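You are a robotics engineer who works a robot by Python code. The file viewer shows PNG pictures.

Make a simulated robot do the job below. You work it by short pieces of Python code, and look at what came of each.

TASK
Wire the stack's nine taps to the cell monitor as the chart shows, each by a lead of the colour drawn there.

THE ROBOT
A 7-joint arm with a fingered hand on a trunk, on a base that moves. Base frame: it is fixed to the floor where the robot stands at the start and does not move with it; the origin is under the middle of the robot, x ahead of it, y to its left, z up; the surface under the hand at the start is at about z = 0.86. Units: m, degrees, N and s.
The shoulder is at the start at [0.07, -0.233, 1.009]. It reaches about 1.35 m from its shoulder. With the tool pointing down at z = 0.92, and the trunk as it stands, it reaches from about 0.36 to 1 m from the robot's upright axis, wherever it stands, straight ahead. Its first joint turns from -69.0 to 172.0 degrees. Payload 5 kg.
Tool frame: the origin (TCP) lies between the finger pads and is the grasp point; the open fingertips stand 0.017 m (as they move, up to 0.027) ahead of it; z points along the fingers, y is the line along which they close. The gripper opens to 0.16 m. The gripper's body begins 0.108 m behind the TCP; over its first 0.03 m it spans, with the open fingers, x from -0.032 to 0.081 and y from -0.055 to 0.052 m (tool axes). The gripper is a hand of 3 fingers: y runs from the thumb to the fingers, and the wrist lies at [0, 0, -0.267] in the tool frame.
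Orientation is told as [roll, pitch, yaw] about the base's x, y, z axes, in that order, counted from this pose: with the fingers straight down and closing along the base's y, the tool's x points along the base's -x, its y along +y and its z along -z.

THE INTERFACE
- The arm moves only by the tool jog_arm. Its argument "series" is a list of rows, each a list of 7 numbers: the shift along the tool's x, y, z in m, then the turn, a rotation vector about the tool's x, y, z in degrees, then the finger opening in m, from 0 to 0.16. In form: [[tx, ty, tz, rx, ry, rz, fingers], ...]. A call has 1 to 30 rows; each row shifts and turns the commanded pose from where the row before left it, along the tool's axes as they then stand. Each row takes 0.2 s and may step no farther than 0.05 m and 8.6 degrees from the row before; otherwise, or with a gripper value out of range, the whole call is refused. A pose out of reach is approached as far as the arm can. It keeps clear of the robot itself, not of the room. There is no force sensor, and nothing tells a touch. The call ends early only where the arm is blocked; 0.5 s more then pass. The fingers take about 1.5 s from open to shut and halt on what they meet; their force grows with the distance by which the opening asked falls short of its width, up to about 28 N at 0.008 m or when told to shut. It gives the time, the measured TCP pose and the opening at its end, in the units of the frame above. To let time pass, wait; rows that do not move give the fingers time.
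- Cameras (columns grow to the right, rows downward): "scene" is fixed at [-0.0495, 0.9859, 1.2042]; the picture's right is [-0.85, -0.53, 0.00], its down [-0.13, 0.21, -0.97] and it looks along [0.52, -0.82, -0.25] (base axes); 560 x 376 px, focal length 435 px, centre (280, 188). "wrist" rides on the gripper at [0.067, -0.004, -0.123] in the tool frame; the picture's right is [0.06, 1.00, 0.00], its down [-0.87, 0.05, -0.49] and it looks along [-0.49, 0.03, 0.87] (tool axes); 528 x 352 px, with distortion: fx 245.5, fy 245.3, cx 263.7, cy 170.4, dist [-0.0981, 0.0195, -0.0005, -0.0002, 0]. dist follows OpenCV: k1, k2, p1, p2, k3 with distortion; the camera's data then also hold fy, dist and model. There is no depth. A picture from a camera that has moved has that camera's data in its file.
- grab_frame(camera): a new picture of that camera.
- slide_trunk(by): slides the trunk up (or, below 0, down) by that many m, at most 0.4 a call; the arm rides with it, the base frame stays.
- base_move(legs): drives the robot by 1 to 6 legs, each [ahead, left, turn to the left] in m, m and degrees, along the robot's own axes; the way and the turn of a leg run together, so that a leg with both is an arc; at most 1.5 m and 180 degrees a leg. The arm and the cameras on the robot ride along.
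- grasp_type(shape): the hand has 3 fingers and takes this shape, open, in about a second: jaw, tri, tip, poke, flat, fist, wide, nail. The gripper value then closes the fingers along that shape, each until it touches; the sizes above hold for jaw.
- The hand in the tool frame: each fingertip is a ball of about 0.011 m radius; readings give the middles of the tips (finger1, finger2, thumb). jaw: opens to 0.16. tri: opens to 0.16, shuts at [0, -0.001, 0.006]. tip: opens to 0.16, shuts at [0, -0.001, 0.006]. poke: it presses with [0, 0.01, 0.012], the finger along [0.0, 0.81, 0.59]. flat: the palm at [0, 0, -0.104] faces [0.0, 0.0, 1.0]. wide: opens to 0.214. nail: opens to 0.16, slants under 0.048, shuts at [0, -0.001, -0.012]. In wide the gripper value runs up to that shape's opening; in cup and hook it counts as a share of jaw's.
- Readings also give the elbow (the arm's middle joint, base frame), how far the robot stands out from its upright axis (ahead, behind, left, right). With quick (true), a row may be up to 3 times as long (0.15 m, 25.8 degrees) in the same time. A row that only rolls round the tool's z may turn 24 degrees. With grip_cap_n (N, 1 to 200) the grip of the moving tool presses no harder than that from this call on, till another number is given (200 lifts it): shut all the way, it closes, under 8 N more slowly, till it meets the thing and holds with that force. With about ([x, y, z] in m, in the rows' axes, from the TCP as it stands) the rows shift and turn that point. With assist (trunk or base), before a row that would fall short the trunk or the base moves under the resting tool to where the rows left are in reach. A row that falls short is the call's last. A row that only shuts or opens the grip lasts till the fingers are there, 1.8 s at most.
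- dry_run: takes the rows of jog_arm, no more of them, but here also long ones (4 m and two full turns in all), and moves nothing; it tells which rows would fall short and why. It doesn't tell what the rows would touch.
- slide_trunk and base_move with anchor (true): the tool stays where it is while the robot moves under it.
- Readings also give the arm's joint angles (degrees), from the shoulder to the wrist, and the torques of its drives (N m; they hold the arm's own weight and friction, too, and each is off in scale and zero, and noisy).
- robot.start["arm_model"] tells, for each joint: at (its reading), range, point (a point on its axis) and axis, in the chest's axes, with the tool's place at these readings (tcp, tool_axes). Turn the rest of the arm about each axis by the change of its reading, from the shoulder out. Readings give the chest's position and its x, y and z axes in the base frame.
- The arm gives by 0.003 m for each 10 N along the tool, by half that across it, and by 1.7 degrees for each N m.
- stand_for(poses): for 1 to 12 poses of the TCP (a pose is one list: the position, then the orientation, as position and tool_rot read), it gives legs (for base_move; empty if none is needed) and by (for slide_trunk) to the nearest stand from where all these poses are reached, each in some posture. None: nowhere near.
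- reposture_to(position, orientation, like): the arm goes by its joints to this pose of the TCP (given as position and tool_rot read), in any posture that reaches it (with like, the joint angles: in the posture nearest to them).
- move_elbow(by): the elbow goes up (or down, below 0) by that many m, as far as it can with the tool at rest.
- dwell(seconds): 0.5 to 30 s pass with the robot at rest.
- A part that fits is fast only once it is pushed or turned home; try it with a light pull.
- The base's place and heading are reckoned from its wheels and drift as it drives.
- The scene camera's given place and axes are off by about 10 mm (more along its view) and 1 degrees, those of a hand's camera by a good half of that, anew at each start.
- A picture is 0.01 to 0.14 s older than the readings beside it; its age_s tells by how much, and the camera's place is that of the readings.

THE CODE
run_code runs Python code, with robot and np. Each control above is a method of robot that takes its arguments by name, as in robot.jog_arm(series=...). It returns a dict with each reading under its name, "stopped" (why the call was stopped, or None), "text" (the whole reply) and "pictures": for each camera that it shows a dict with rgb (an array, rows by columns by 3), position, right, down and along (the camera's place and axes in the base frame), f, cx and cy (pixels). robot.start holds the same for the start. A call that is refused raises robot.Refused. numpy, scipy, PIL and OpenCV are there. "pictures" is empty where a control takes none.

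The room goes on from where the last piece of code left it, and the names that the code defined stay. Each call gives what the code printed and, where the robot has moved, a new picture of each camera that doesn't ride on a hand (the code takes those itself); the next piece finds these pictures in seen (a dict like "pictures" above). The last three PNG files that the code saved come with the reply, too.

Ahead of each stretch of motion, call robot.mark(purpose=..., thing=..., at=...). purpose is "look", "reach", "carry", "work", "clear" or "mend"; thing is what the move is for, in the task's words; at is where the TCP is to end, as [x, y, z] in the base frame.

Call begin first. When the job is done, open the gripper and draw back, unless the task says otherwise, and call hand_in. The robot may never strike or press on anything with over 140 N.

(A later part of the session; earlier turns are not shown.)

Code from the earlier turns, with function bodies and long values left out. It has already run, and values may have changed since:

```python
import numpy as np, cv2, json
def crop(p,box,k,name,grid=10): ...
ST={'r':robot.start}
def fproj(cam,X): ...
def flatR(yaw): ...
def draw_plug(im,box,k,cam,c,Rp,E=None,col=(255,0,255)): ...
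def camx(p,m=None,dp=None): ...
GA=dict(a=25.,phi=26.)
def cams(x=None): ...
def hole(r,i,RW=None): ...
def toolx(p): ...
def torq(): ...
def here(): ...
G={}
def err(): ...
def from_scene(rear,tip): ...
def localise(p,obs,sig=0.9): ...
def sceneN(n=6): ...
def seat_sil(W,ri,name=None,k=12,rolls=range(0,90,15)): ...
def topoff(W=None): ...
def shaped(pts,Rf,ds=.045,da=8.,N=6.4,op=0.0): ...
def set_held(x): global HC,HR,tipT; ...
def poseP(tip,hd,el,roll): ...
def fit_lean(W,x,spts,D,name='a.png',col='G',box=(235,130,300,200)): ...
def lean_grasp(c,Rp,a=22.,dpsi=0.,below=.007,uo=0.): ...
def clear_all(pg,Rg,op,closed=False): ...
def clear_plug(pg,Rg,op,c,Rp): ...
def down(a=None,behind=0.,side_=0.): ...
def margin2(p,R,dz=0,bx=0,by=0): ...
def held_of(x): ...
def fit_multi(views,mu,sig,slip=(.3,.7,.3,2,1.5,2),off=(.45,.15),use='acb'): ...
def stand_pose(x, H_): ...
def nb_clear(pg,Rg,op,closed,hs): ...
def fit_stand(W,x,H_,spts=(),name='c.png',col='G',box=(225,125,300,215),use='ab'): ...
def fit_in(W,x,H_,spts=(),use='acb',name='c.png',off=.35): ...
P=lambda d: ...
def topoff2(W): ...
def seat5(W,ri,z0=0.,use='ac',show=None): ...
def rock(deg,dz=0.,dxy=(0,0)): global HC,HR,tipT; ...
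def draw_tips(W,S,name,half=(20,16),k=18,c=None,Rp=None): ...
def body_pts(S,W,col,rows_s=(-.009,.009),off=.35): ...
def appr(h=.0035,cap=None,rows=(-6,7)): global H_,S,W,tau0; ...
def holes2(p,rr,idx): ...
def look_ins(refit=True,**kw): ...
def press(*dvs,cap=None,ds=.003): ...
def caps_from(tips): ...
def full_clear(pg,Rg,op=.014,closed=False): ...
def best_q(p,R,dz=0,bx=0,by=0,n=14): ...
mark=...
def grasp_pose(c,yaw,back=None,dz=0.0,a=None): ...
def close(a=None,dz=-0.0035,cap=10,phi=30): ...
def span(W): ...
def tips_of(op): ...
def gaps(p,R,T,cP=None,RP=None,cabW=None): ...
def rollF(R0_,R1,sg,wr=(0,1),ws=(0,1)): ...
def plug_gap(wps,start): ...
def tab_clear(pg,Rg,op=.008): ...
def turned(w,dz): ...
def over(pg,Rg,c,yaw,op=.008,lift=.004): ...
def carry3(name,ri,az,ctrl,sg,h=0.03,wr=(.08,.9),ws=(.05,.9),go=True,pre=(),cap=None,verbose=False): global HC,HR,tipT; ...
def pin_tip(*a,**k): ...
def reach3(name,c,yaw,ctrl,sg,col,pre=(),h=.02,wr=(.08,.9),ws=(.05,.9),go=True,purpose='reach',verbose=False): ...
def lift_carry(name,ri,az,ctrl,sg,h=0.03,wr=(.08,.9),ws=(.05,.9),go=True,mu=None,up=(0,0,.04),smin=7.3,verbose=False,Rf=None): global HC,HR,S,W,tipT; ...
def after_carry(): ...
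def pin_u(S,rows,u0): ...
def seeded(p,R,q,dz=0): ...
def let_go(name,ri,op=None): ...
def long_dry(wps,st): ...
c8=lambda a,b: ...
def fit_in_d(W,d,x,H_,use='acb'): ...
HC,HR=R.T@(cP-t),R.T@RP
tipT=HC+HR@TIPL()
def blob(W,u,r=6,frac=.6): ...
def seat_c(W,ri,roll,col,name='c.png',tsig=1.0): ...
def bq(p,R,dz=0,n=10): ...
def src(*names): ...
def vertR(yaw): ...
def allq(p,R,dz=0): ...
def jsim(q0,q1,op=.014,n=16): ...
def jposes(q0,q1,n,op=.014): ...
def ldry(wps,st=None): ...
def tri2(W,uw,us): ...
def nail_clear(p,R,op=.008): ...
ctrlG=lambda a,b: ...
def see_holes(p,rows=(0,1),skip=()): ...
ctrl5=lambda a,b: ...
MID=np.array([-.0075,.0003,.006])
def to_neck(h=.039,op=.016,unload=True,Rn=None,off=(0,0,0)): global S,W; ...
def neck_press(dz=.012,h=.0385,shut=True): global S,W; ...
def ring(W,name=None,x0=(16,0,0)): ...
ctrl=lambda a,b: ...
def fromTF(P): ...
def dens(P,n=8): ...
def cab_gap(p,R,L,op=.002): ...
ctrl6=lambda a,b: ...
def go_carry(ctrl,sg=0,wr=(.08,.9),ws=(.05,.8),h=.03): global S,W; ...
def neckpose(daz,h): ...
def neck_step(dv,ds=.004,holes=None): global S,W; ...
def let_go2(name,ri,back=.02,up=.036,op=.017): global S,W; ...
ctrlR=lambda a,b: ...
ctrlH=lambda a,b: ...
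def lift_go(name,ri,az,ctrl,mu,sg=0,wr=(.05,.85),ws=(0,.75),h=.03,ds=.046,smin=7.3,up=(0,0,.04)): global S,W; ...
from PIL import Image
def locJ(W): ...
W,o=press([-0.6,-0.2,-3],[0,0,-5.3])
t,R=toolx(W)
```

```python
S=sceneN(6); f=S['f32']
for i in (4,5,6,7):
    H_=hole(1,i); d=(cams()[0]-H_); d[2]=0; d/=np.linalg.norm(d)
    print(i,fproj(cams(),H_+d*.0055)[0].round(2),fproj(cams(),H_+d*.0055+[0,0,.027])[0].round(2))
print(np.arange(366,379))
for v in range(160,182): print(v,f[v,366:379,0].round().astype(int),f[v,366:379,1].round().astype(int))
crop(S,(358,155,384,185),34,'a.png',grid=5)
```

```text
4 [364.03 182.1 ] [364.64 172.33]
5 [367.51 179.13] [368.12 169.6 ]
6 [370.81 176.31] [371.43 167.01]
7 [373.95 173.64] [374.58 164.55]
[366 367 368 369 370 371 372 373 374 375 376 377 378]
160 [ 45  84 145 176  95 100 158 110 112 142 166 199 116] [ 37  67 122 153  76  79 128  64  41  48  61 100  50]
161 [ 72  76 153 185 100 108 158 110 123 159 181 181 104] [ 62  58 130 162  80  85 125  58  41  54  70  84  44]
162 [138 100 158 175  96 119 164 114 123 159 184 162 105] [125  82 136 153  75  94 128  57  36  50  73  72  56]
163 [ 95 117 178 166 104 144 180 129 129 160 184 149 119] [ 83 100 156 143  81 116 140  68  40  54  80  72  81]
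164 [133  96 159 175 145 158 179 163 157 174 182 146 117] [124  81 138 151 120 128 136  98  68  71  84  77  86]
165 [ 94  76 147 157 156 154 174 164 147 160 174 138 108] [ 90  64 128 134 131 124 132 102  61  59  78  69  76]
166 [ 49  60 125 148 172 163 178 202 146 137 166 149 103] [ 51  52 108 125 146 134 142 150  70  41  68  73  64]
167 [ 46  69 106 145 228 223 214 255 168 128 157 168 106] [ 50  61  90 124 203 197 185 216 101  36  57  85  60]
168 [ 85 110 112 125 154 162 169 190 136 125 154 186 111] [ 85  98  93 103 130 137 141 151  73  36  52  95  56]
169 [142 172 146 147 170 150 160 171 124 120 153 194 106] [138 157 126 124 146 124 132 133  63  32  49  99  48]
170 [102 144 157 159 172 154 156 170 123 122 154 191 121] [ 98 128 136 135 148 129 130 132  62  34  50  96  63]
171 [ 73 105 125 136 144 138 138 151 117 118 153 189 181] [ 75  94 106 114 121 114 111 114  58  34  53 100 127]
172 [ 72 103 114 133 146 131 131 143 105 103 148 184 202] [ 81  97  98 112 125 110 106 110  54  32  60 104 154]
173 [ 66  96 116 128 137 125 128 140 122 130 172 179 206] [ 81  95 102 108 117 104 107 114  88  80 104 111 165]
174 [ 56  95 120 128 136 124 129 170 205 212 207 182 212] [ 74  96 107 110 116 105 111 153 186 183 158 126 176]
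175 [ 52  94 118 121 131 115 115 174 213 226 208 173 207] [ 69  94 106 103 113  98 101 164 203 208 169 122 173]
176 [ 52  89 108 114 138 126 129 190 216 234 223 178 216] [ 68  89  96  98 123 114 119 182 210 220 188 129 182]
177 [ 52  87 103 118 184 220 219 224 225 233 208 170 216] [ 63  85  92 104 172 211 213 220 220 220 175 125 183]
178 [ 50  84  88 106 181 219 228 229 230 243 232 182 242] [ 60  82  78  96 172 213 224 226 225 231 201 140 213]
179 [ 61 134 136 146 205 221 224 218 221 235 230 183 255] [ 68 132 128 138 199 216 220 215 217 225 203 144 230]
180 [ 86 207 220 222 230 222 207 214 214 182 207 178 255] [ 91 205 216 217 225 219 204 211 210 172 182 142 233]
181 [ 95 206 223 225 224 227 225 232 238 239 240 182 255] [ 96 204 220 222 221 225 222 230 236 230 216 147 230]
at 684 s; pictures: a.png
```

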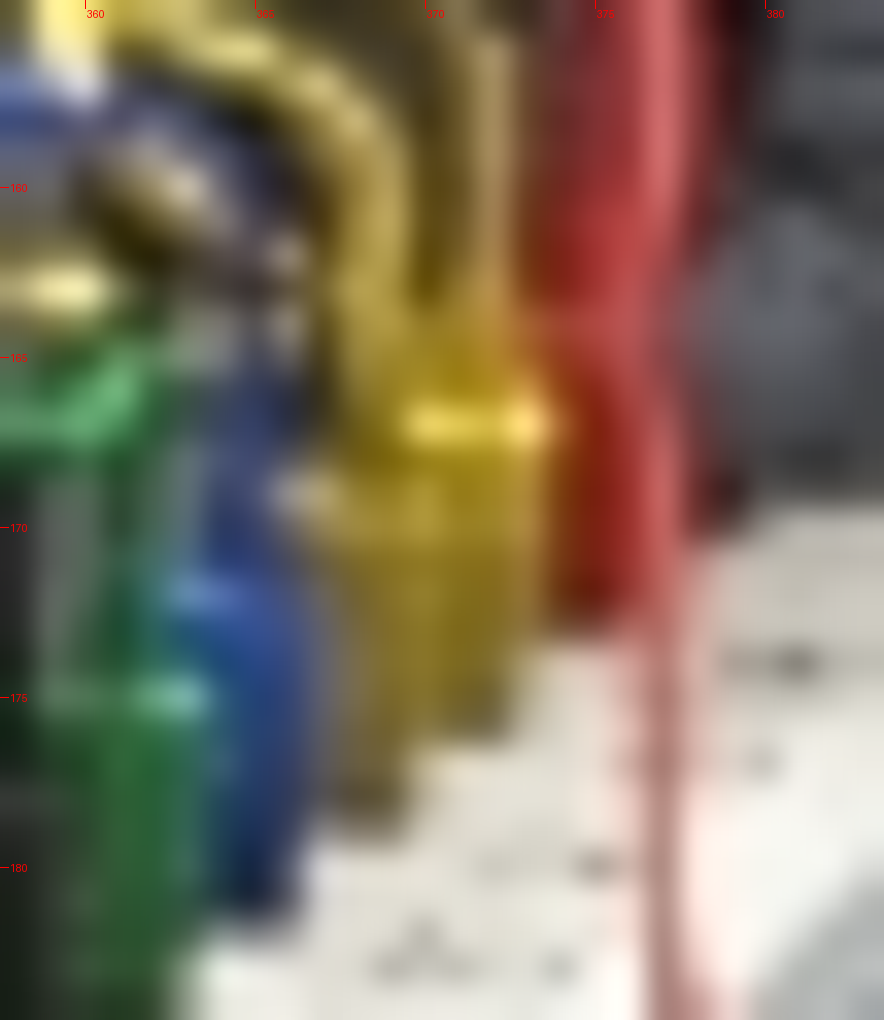

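```python
mark('work','red lead into socket H',G['H']+[0,0,.03])
W=to_neck(h=.040); print(np.array(ST['r']['fingertips'])*1e3)
u=fproj(cams(),G['H'])[0].round().astype(int); crop(S,(u[0]-22,u[1]-34,u[0]+26,u[1]+8),20,'b.png',grid=5)
```

```text
shift [-5.1  4.  22.1]
holes [(1, 8)] dp [-0.05  1.18  0.35  0.    0.   -0.  ] res 0.1
mid-hole [ 0.4  0.2 43.1] F [ 0.6 -0.3  0.7]
[[ 15.4  16.6   6.8]
 [-14.6  19.4   6.4]
 [  0.3 -19.8   4.9]]
at 685 s; pictures: scene, a.png, b.png
```

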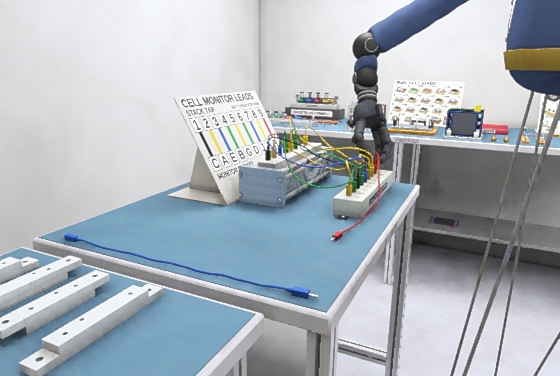

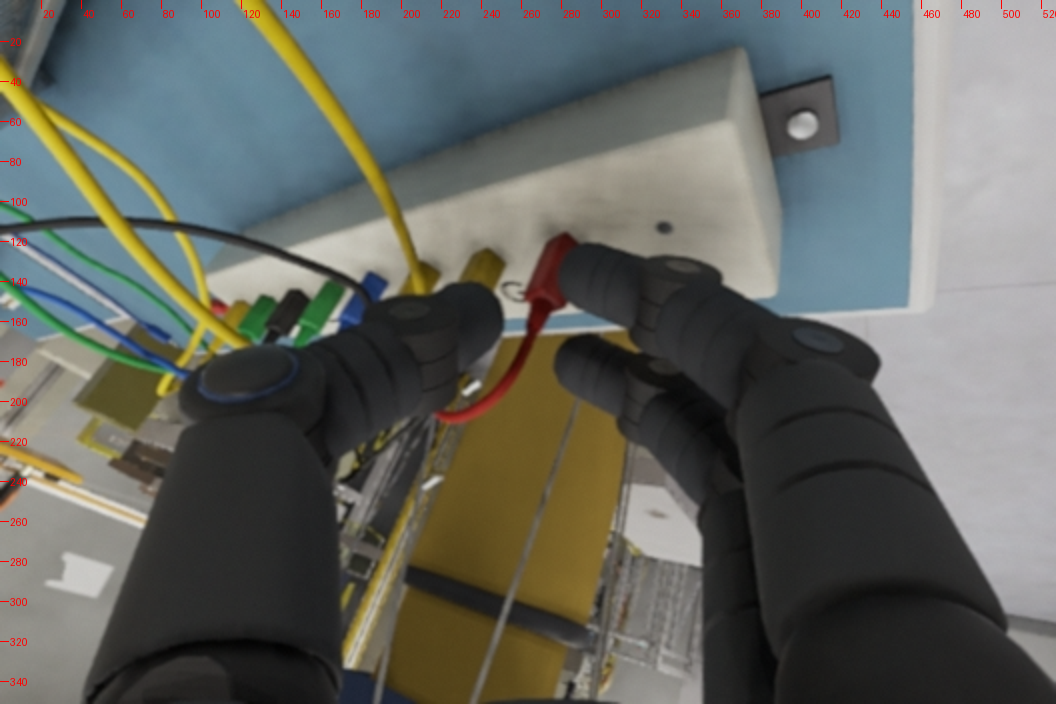

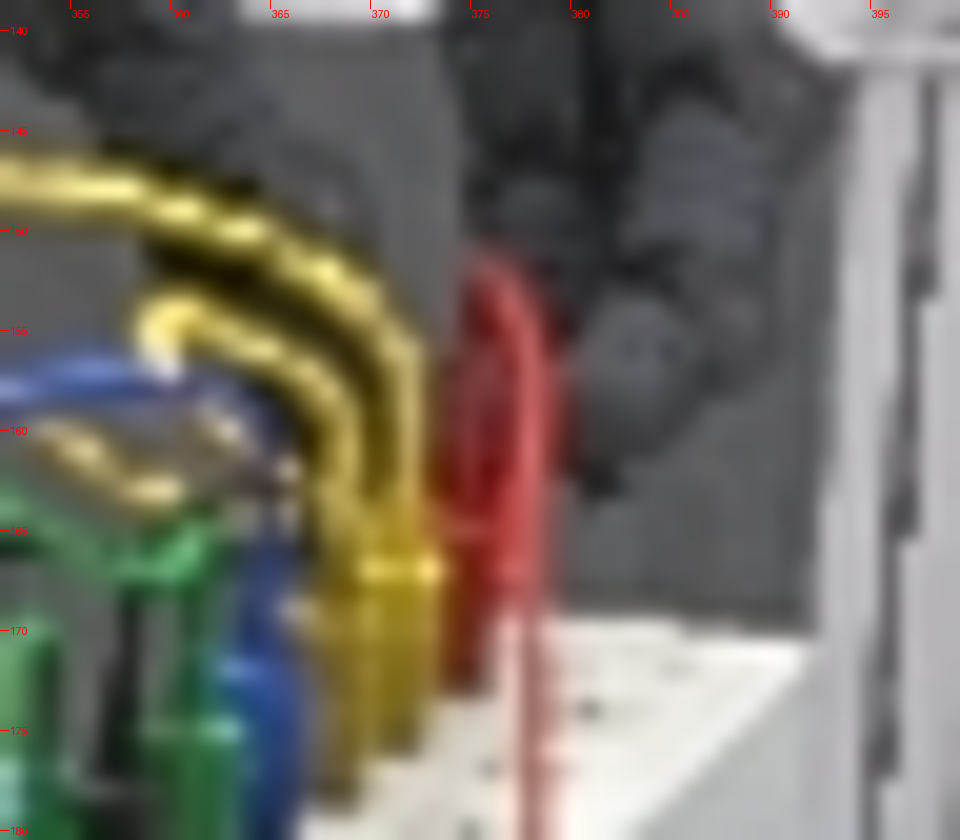

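```python
try: y=seat_sil(W,(1,7),'a.png')
except Exception as e: print(e)
tau0=torq(); W=neck_press()
```

```text
(1, 7) z -2.02 roll 119 tilt -0.7 0.4 bias -0.01 n 26 score 0.22
holes [(1, 8)] dp [-0.78  0.88  0.96 -0.    0.   -0.  ] res 0.1
tips-hole [[18.1, -6.6, 25.9], [-10.1, -4.1, 36.7], [10.7, 4.8, 35.8]] F [-1.5  2.5 33.8] op 0.0
at 687 s; pictures: scene, a.png, b.png, c.png
```

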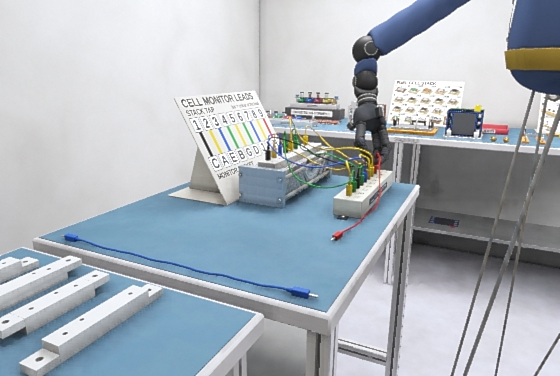

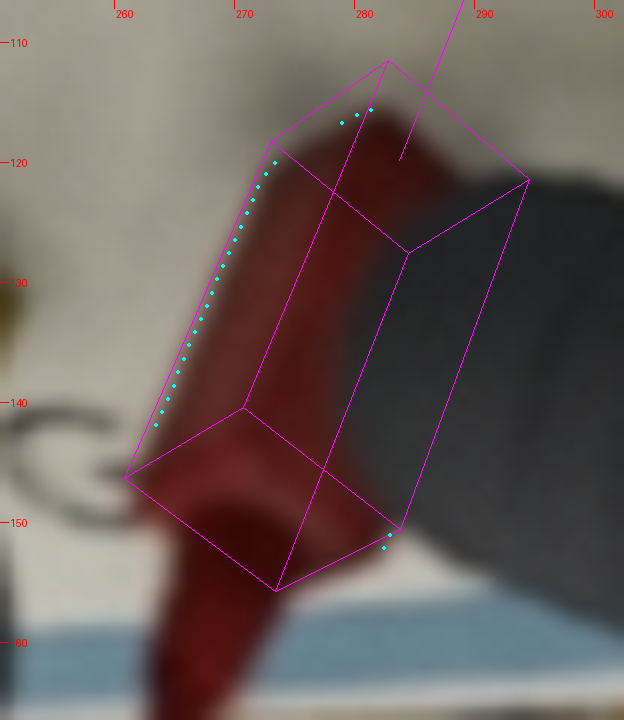

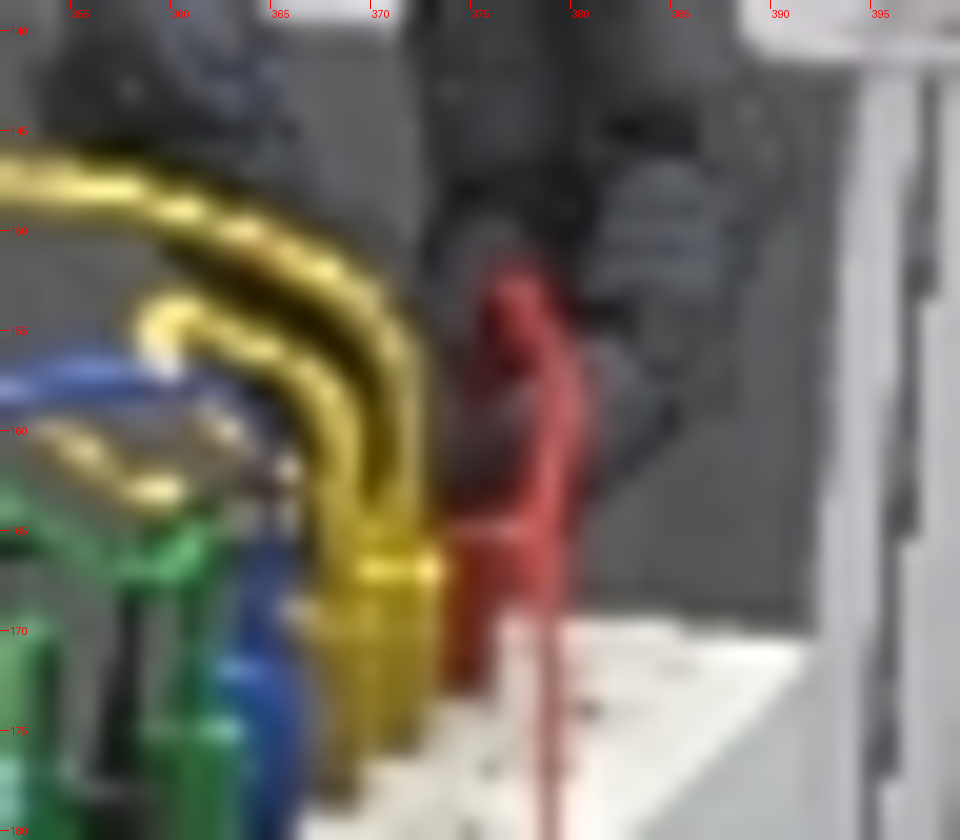

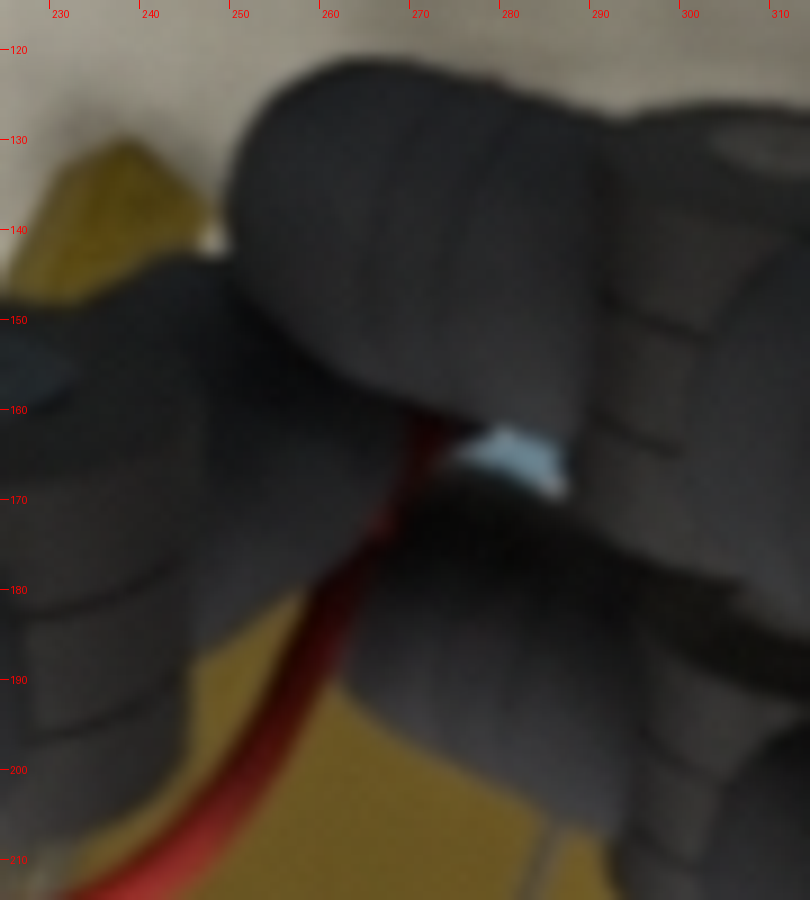

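```python
W=neck_step([0,0,14.5],ds=.005); f=S['f32']
for v in range(162,177): print(v,f[v,372:378,1].round().astype(int))
```

```text
holes [(1, 8)] dp [ 0.34  0.05 -0.4   0.   -0.    0.  ] res 0.1
tips-hole [[17.2, -8.3, 29.6], [-11.0, -4.2, 39.6], [8.7, 4.1, 40.2]] mid [-2.   0.1 38.1] F [  4.4   2.  -10.5] op 0.0
162 [151  73  50  52  21  38]
163 [164  79  32  28  22  58]
164 [157  87  29  18  35  81]
165 [152  90  53  58  62  66]
166 [152 139  65  39  34  44]
167 [174 204  93  36  33  39]
168 [141 149  70  38  36  51]
169 [134 131  63  40  58 112]
170 [130 129  64  40  90 188]
171 [116 115  60  43  85 177]
172 [111 110  57  37  86 183]
173 [108 114  86  74 104 198]
174 [109 148 177 174 167 194]
175 [ 97 156 193 204 201 191]
176 [116 176 201 210 202 183]
at 688 s; pictures: scene, a.png, b.png, c.png
```

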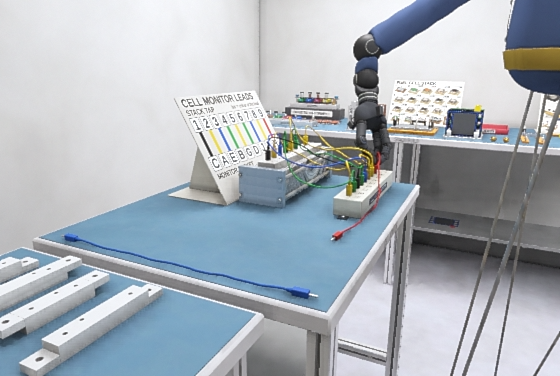

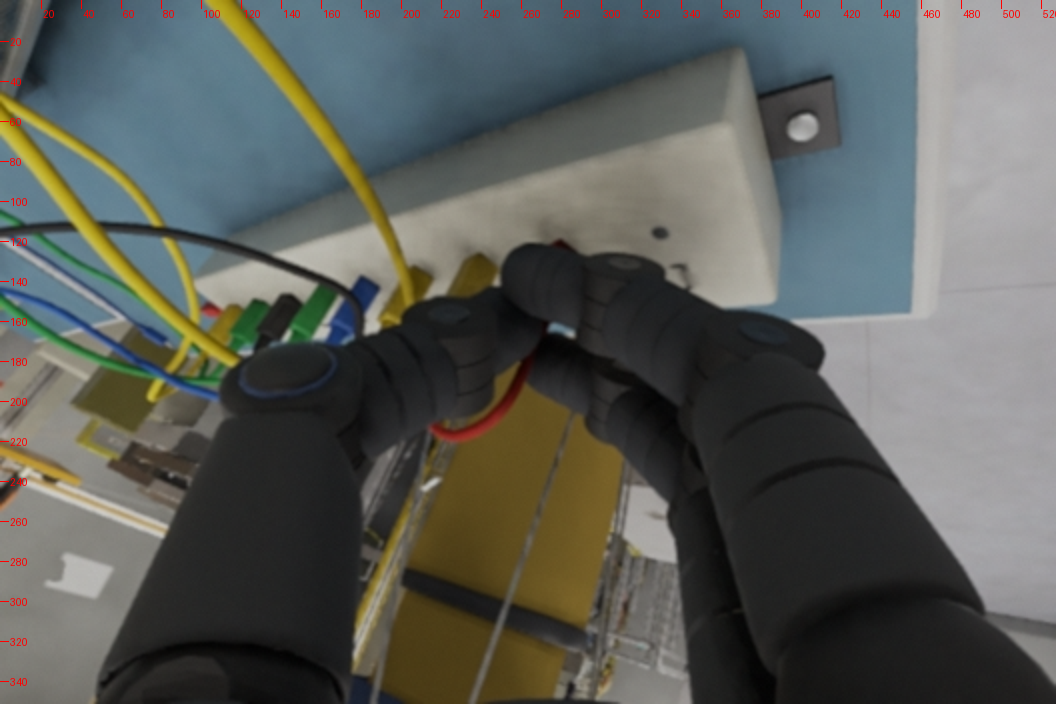

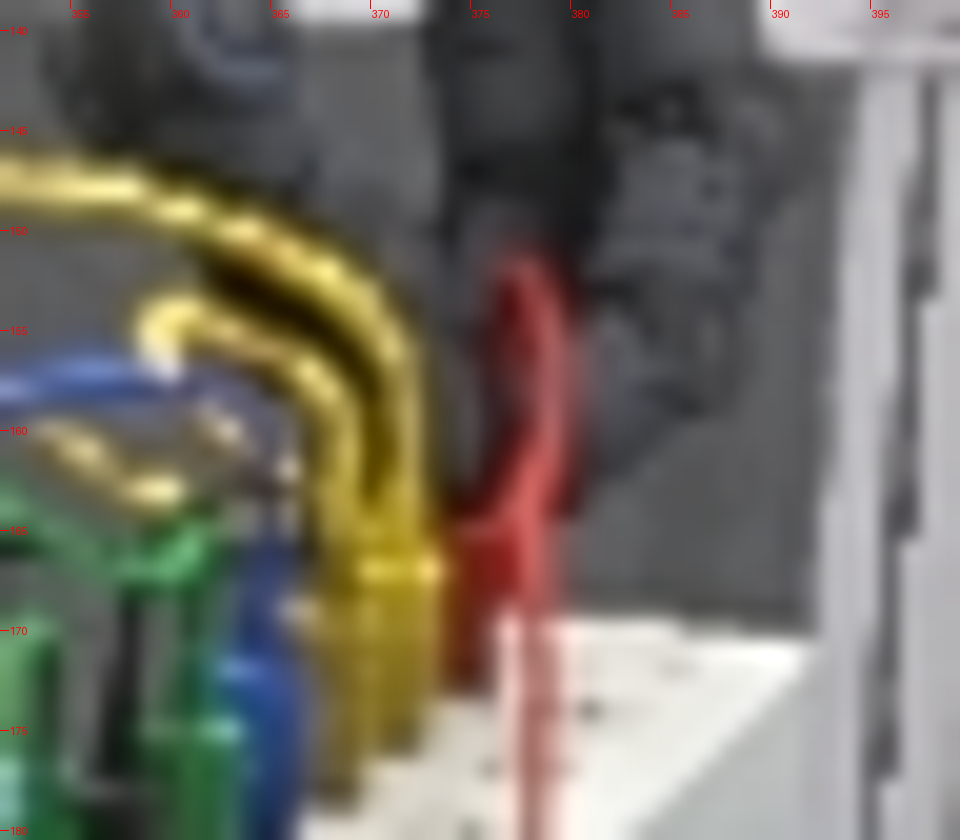

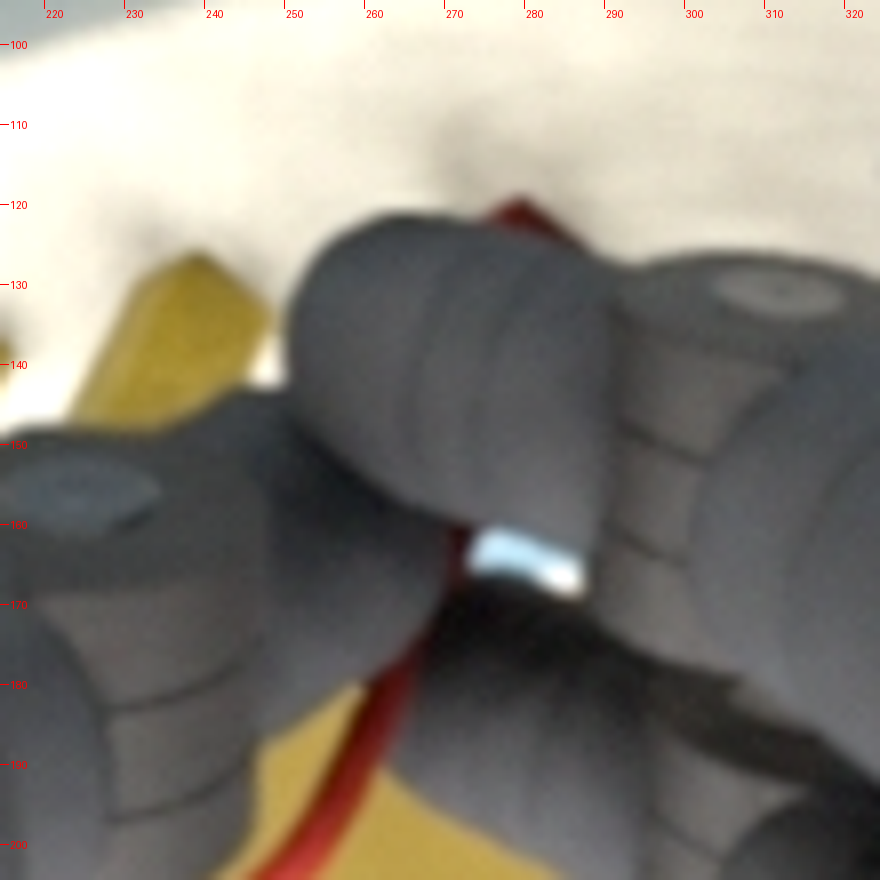

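```python
y=let_go2('red lead in socket H',(1,7))
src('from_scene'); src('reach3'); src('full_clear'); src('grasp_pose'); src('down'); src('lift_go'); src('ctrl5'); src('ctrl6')
```

```text
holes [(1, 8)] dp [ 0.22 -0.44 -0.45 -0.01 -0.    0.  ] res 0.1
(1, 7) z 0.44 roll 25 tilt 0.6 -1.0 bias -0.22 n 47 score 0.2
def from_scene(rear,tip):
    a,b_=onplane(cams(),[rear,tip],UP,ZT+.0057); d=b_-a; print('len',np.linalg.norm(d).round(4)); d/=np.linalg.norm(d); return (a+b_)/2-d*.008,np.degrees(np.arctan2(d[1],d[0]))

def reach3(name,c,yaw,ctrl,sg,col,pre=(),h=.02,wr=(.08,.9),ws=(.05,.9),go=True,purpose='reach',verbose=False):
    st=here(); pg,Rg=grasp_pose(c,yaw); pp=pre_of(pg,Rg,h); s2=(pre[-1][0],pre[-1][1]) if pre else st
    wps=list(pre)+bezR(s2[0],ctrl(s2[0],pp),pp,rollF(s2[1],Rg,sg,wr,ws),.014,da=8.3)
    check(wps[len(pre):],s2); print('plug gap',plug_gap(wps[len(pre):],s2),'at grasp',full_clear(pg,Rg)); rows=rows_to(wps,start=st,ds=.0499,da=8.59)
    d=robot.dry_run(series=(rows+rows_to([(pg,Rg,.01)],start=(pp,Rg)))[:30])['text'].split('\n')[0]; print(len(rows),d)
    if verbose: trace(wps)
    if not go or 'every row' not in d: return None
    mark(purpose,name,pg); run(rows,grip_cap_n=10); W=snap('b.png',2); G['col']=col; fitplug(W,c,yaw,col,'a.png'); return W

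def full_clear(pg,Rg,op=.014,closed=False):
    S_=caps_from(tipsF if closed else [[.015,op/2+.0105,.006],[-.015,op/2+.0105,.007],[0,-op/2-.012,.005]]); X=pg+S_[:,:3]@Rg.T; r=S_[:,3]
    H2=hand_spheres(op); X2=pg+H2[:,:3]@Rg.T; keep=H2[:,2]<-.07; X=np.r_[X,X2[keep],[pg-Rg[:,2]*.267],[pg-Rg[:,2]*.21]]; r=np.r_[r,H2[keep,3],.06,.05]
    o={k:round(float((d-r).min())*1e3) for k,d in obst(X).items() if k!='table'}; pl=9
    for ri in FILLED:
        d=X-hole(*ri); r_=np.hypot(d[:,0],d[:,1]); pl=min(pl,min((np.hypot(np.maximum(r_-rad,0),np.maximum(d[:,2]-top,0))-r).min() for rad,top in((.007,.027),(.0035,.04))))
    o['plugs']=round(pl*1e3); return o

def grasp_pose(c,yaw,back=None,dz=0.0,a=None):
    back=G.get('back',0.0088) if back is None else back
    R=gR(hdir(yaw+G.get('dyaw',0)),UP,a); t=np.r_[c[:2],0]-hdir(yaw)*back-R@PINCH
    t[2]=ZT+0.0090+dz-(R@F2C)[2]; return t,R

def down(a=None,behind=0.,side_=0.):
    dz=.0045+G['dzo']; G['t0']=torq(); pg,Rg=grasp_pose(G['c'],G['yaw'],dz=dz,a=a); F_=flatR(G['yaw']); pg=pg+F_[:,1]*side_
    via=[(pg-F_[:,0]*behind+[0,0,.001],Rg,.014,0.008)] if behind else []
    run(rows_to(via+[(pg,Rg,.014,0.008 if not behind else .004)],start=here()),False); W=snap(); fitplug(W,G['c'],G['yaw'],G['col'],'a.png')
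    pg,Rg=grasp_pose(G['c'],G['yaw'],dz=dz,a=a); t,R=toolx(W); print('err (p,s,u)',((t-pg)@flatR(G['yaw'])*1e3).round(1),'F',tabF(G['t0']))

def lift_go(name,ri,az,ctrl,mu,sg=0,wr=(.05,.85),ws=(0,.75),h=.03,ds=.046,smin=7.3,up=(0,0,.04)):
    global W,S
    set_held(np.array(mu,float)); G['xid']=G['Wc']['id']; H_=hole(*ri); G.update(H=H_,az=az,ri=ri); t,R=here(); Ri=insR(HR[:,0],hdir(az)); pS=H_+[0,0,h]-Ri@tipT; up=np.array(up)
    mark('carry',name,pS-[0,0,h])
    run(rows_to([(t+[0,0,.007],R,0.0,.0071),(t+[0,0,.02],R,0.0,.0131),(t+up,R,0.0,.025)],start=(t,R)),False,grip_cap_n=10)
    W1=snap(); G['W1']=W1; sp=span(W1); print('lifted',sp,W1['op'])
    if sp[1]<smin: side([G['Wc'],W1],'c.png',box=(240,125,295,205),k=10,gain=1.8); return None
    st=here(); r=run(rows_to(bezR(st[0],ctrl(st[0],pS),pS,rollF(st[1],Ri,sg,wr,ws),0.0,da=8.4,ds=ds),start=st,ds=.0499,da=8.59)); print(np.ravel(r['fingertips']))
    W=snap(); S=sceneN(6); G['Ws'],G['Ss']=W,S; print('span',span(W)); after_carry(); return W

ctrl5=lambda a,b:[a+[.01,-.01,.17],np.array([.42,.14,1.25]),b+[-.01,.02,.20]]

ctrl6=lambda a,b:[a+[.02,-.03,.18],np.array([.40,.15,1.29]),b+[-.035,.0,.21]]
at 690 s; pictures: scene, b.png, a.png, c.png
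```

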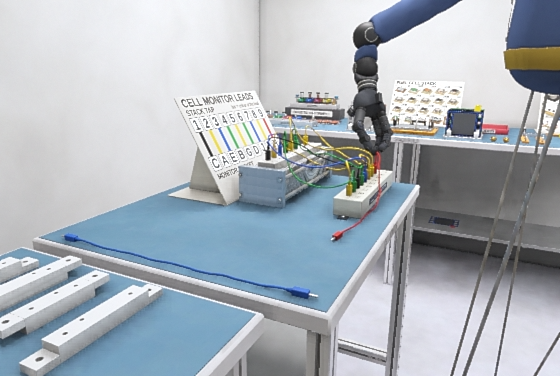

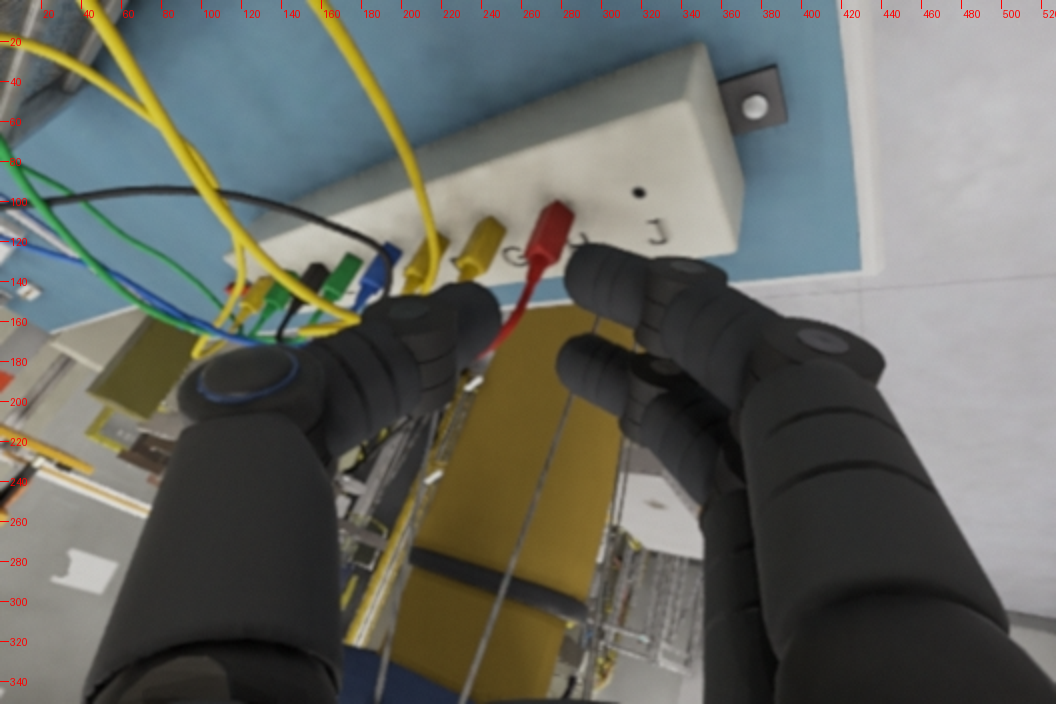

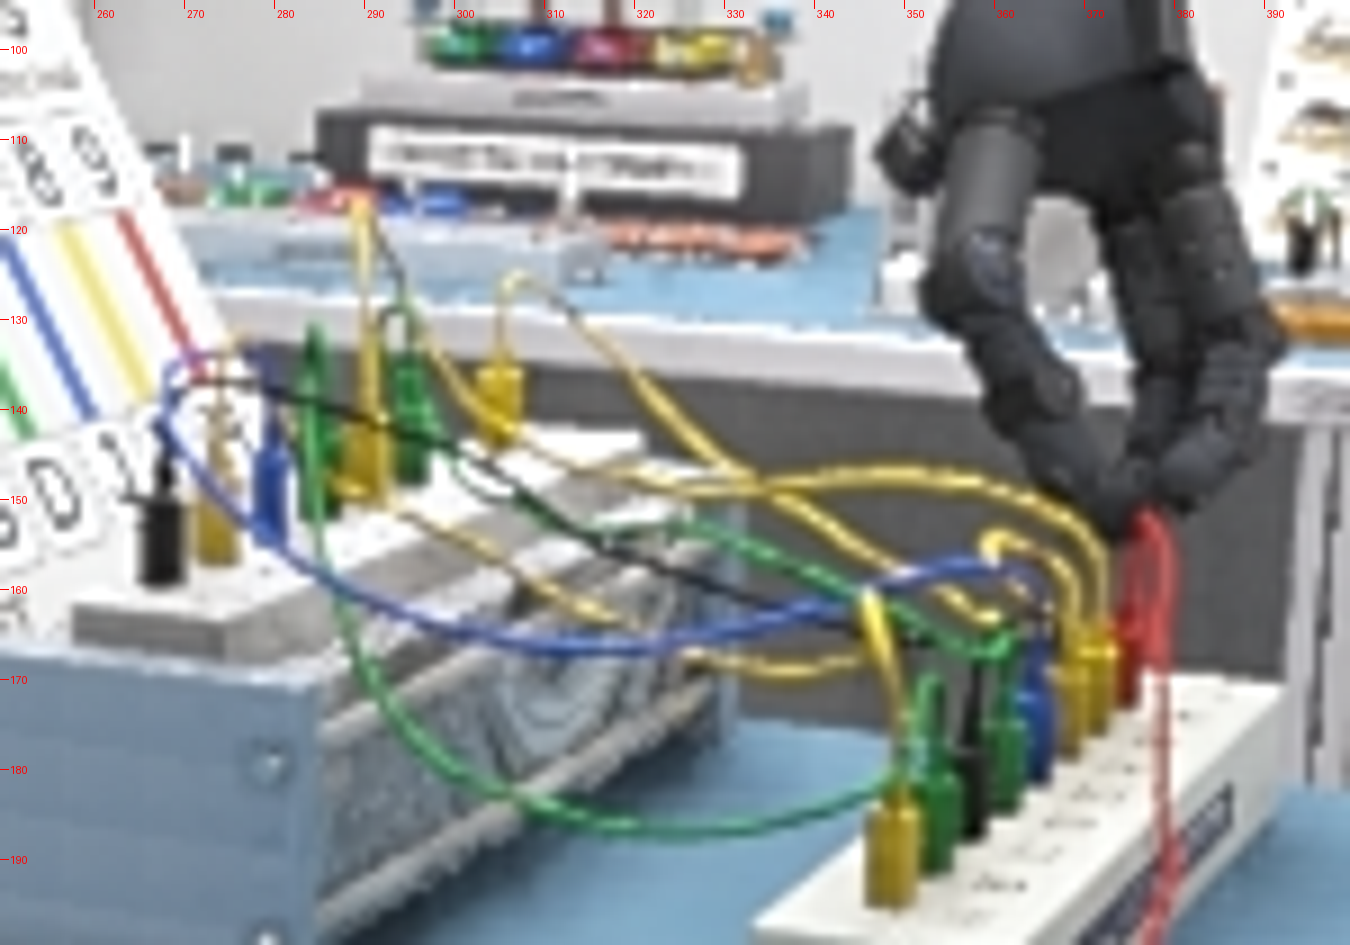

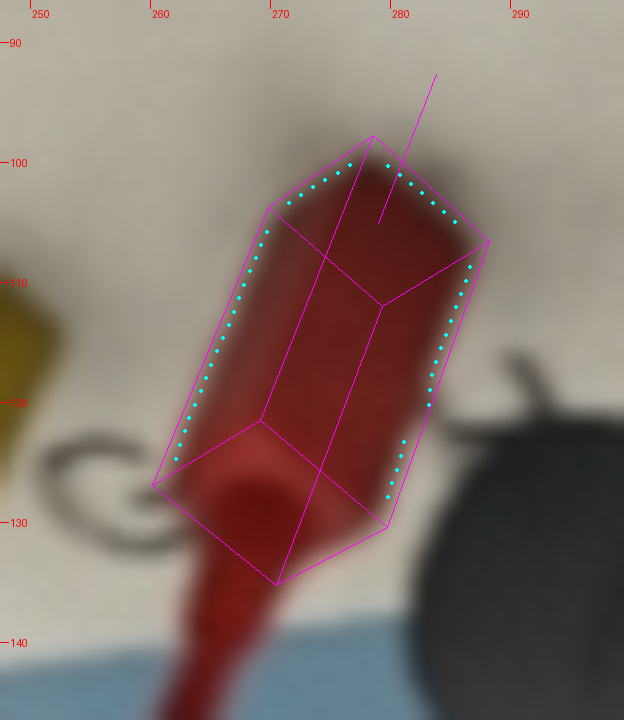

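```python
S=sceneN(6); crop(S,(322,218,362,250),28,'a.png',grid=5); crop(S,(320,140,400,250),10,'b.png',grid=10)
print(ST['r'].keys()); print(ST['r']['joint_angles'] if 'joint_angles' in ST['r'] else None, here()[0], G.get('back'),G.get('dyaw'),GA)
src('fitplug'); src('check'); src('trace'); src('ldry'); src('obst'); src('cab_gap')
```

```text
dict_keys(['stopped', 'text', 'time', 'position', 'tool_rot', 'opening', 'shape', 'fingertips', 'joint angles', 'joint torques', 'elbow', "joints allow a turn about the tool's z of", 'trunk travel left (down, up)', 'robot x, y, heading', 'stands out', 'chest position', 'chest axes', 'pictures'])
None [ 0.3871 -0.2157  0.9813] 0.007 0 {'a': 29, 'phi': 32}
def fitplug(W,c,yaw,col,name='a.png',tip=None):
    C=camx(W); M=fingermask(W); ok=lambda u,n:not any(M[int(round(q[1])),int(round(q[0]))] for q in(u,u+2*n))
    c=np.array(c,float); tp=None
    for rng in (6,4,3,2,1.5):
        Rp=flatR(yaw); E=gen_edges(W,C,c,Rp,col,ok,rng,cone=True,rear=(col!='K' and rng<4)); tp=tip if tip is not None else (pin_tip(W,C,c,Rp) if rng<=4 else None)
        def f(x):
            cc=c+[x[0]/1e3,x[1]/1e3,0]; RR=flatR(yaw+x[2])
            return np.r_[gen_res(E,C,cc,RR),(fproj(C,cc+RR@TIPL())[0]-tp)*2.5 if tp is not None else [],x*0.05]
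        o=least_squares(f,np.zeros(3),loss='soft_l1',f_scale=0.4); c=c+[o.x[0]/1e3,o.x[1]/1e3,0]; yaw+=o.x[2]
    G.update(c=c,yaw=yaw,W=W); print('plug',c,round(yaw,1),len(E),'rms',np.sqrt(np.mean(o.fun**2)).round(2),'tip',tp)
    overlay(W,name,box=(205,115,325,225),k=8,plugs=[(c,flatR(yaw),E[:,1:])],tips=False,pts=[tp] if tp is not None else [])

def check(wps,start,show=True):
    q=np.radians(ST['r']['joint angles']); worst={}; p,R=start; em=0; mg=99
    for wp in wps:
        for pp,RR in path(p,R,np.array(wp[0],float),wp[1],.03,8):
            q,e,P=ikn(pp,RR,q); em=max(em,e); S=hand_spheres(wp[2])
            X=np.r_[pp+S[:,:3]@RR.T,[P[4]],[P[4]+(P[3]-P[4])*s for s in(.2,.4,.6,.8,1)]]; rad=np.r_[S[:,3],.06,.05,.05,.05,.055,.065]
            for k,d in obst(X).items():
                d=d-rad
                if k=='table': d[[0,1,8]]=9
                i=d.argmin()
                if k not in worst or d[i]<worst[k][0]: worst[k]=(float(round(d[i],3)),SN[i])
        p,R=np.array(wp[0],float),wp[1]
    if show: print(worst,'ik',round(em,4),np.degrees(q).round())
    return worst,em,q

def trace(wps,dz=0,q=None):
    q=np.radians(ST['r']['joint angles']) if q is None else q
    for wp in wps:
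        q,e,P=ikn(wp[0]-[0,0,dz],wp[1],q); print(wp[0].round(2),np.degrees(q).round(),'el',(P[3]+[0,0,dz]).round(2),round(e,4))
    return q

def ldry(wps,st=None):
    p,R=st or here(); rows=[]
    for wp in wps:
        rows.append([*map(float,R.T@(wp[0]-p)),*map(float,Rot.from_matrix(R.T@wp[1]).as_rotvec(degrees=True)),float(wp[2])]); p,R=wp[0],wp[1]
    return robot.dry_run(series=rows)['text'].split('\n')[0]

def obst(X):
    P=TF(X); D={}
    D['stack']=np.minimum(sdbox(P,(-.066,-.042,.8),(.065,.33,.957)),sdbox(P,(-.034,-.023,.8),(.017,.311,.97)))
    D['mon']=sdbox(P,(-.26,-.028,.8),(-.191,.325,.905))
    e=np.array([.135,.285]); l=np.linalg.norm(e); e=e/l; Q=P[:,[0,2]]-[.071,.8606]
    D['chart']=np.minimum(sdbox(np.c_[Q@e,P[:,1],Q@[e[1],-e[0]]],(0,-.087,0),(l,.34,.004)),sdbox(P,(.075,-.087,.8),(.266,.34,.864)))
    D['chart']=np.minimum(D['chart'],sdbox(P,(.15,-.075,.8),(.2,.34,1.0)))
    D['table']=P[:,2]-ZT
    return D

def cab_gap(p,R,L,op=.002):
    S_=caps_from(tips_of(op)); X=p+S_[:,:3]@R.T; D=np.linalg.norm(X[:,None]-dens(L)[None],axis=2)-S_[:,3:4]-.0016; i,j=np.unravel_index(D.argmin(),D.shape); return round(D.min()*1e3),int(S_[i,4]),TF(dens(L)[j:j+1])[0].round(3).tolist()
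at 690 s; pictures: a.png, b.png
```

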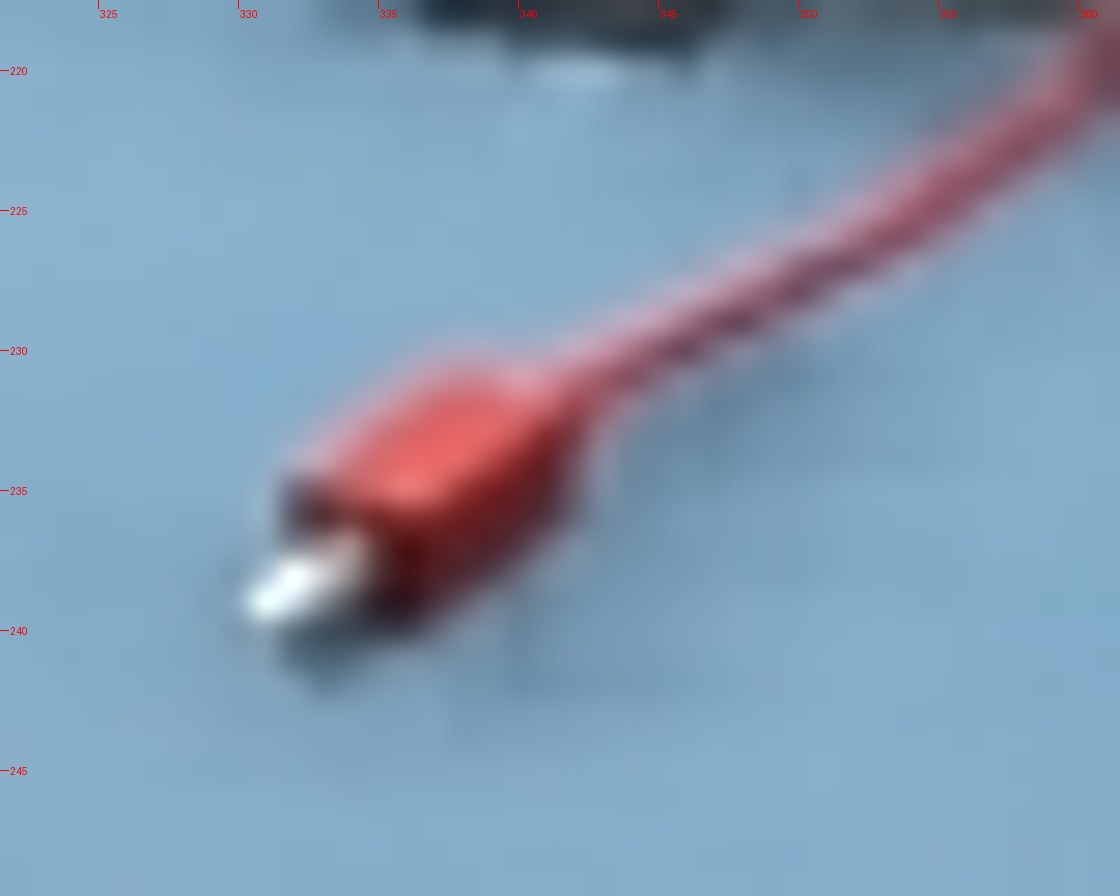

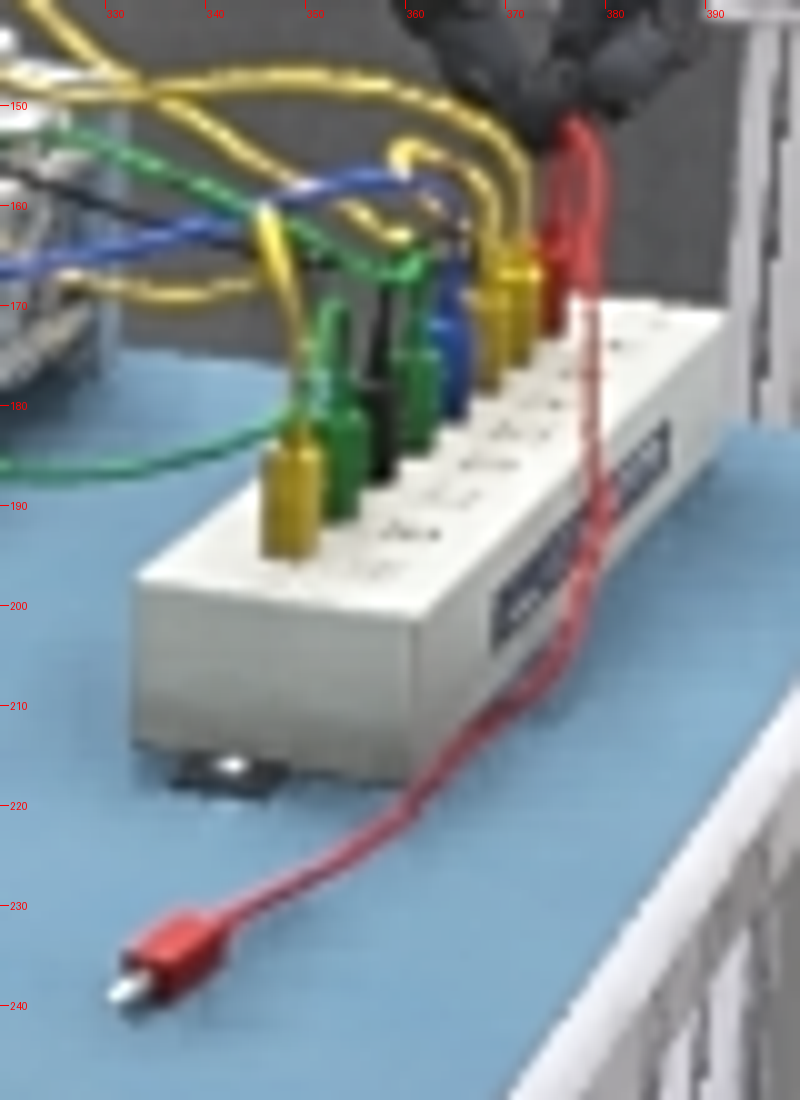

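```python
cR,yR=from_scene((340.0,233.6),(330.5,239.2)); print(cR,yR)
box=np.array((322,218,362,250)); im=crop(S,tuple(box),28,None,grid=5); draw_plug(im,box,28,cams(),cR,flatR(yR),np.zeros((0,8))); im.save('a.png')
for yw in (yR-8,yR,yR+8):
    pg,Rg=grasp_pose(cR,yw); print(round(yw),full_clear(pg,Rg),(pg-Rg[:,2]*.267).round(3))
print(ST['r']['joint angles'])
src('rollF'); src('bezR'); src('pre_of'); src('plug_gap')
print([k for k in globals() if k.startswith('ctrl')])
```

```text
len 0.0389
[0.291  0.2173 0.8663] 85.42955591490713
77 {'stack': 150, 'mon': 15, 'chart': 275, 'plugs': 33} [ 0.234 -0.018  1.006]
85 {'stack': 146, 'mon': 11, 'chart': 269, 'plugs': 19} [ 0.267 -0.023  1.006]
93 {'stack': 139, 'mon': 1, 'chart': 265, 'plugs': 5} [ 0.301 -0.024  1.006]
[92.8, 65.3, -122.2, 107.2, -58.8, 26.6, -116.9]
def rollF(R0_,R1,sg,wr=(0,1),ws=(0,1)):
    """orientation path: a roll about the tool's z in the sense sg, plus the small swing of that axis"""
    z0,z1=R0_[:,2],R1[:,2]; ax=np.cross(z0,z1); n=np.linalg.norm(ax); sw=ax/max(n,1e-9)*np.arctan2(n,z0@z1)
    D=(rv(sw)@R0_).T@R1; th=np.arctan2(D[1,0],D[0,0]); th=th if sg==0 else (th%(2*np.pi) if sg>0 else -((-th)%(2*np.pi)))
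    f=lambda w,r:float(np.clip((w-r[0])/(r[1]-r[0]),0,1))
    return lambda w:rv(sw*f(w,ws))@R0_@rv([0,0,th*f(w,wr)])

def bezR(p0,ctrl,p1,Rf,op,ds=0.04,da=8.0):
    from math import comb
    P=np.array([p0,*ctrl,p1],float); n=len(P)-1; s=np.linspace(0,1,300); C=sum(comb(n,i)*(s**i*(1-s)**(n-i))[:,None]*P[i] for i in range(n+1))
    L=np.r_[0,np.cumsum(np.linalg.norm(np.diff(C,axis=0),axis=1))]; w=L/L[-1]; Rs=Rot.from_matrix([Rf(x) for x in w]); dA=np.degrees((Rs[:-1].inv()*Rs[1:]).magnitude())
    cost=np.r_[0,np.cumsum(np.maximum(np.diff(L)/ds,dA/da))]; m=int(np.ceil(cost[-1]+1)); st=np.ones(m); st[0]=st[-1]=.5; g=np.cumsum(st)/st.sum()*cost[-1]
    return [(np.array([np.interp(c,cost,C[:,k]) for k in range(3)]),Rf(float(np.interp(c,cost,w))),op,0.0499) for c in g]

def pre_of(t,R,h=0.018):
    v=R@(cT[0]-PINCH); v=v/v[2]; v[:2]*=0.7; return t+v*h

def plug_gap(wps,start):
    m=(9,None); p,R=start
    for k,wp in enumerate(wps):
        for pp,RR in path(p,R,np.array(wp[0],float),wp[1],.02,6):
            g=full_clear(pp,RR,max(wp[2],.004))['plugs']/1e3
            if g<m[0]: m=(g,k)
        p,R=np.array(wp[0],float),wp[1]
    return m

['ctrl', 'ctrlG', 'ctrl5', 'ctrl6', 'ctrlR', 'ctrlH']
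at 690 s; pictures: a.png
```

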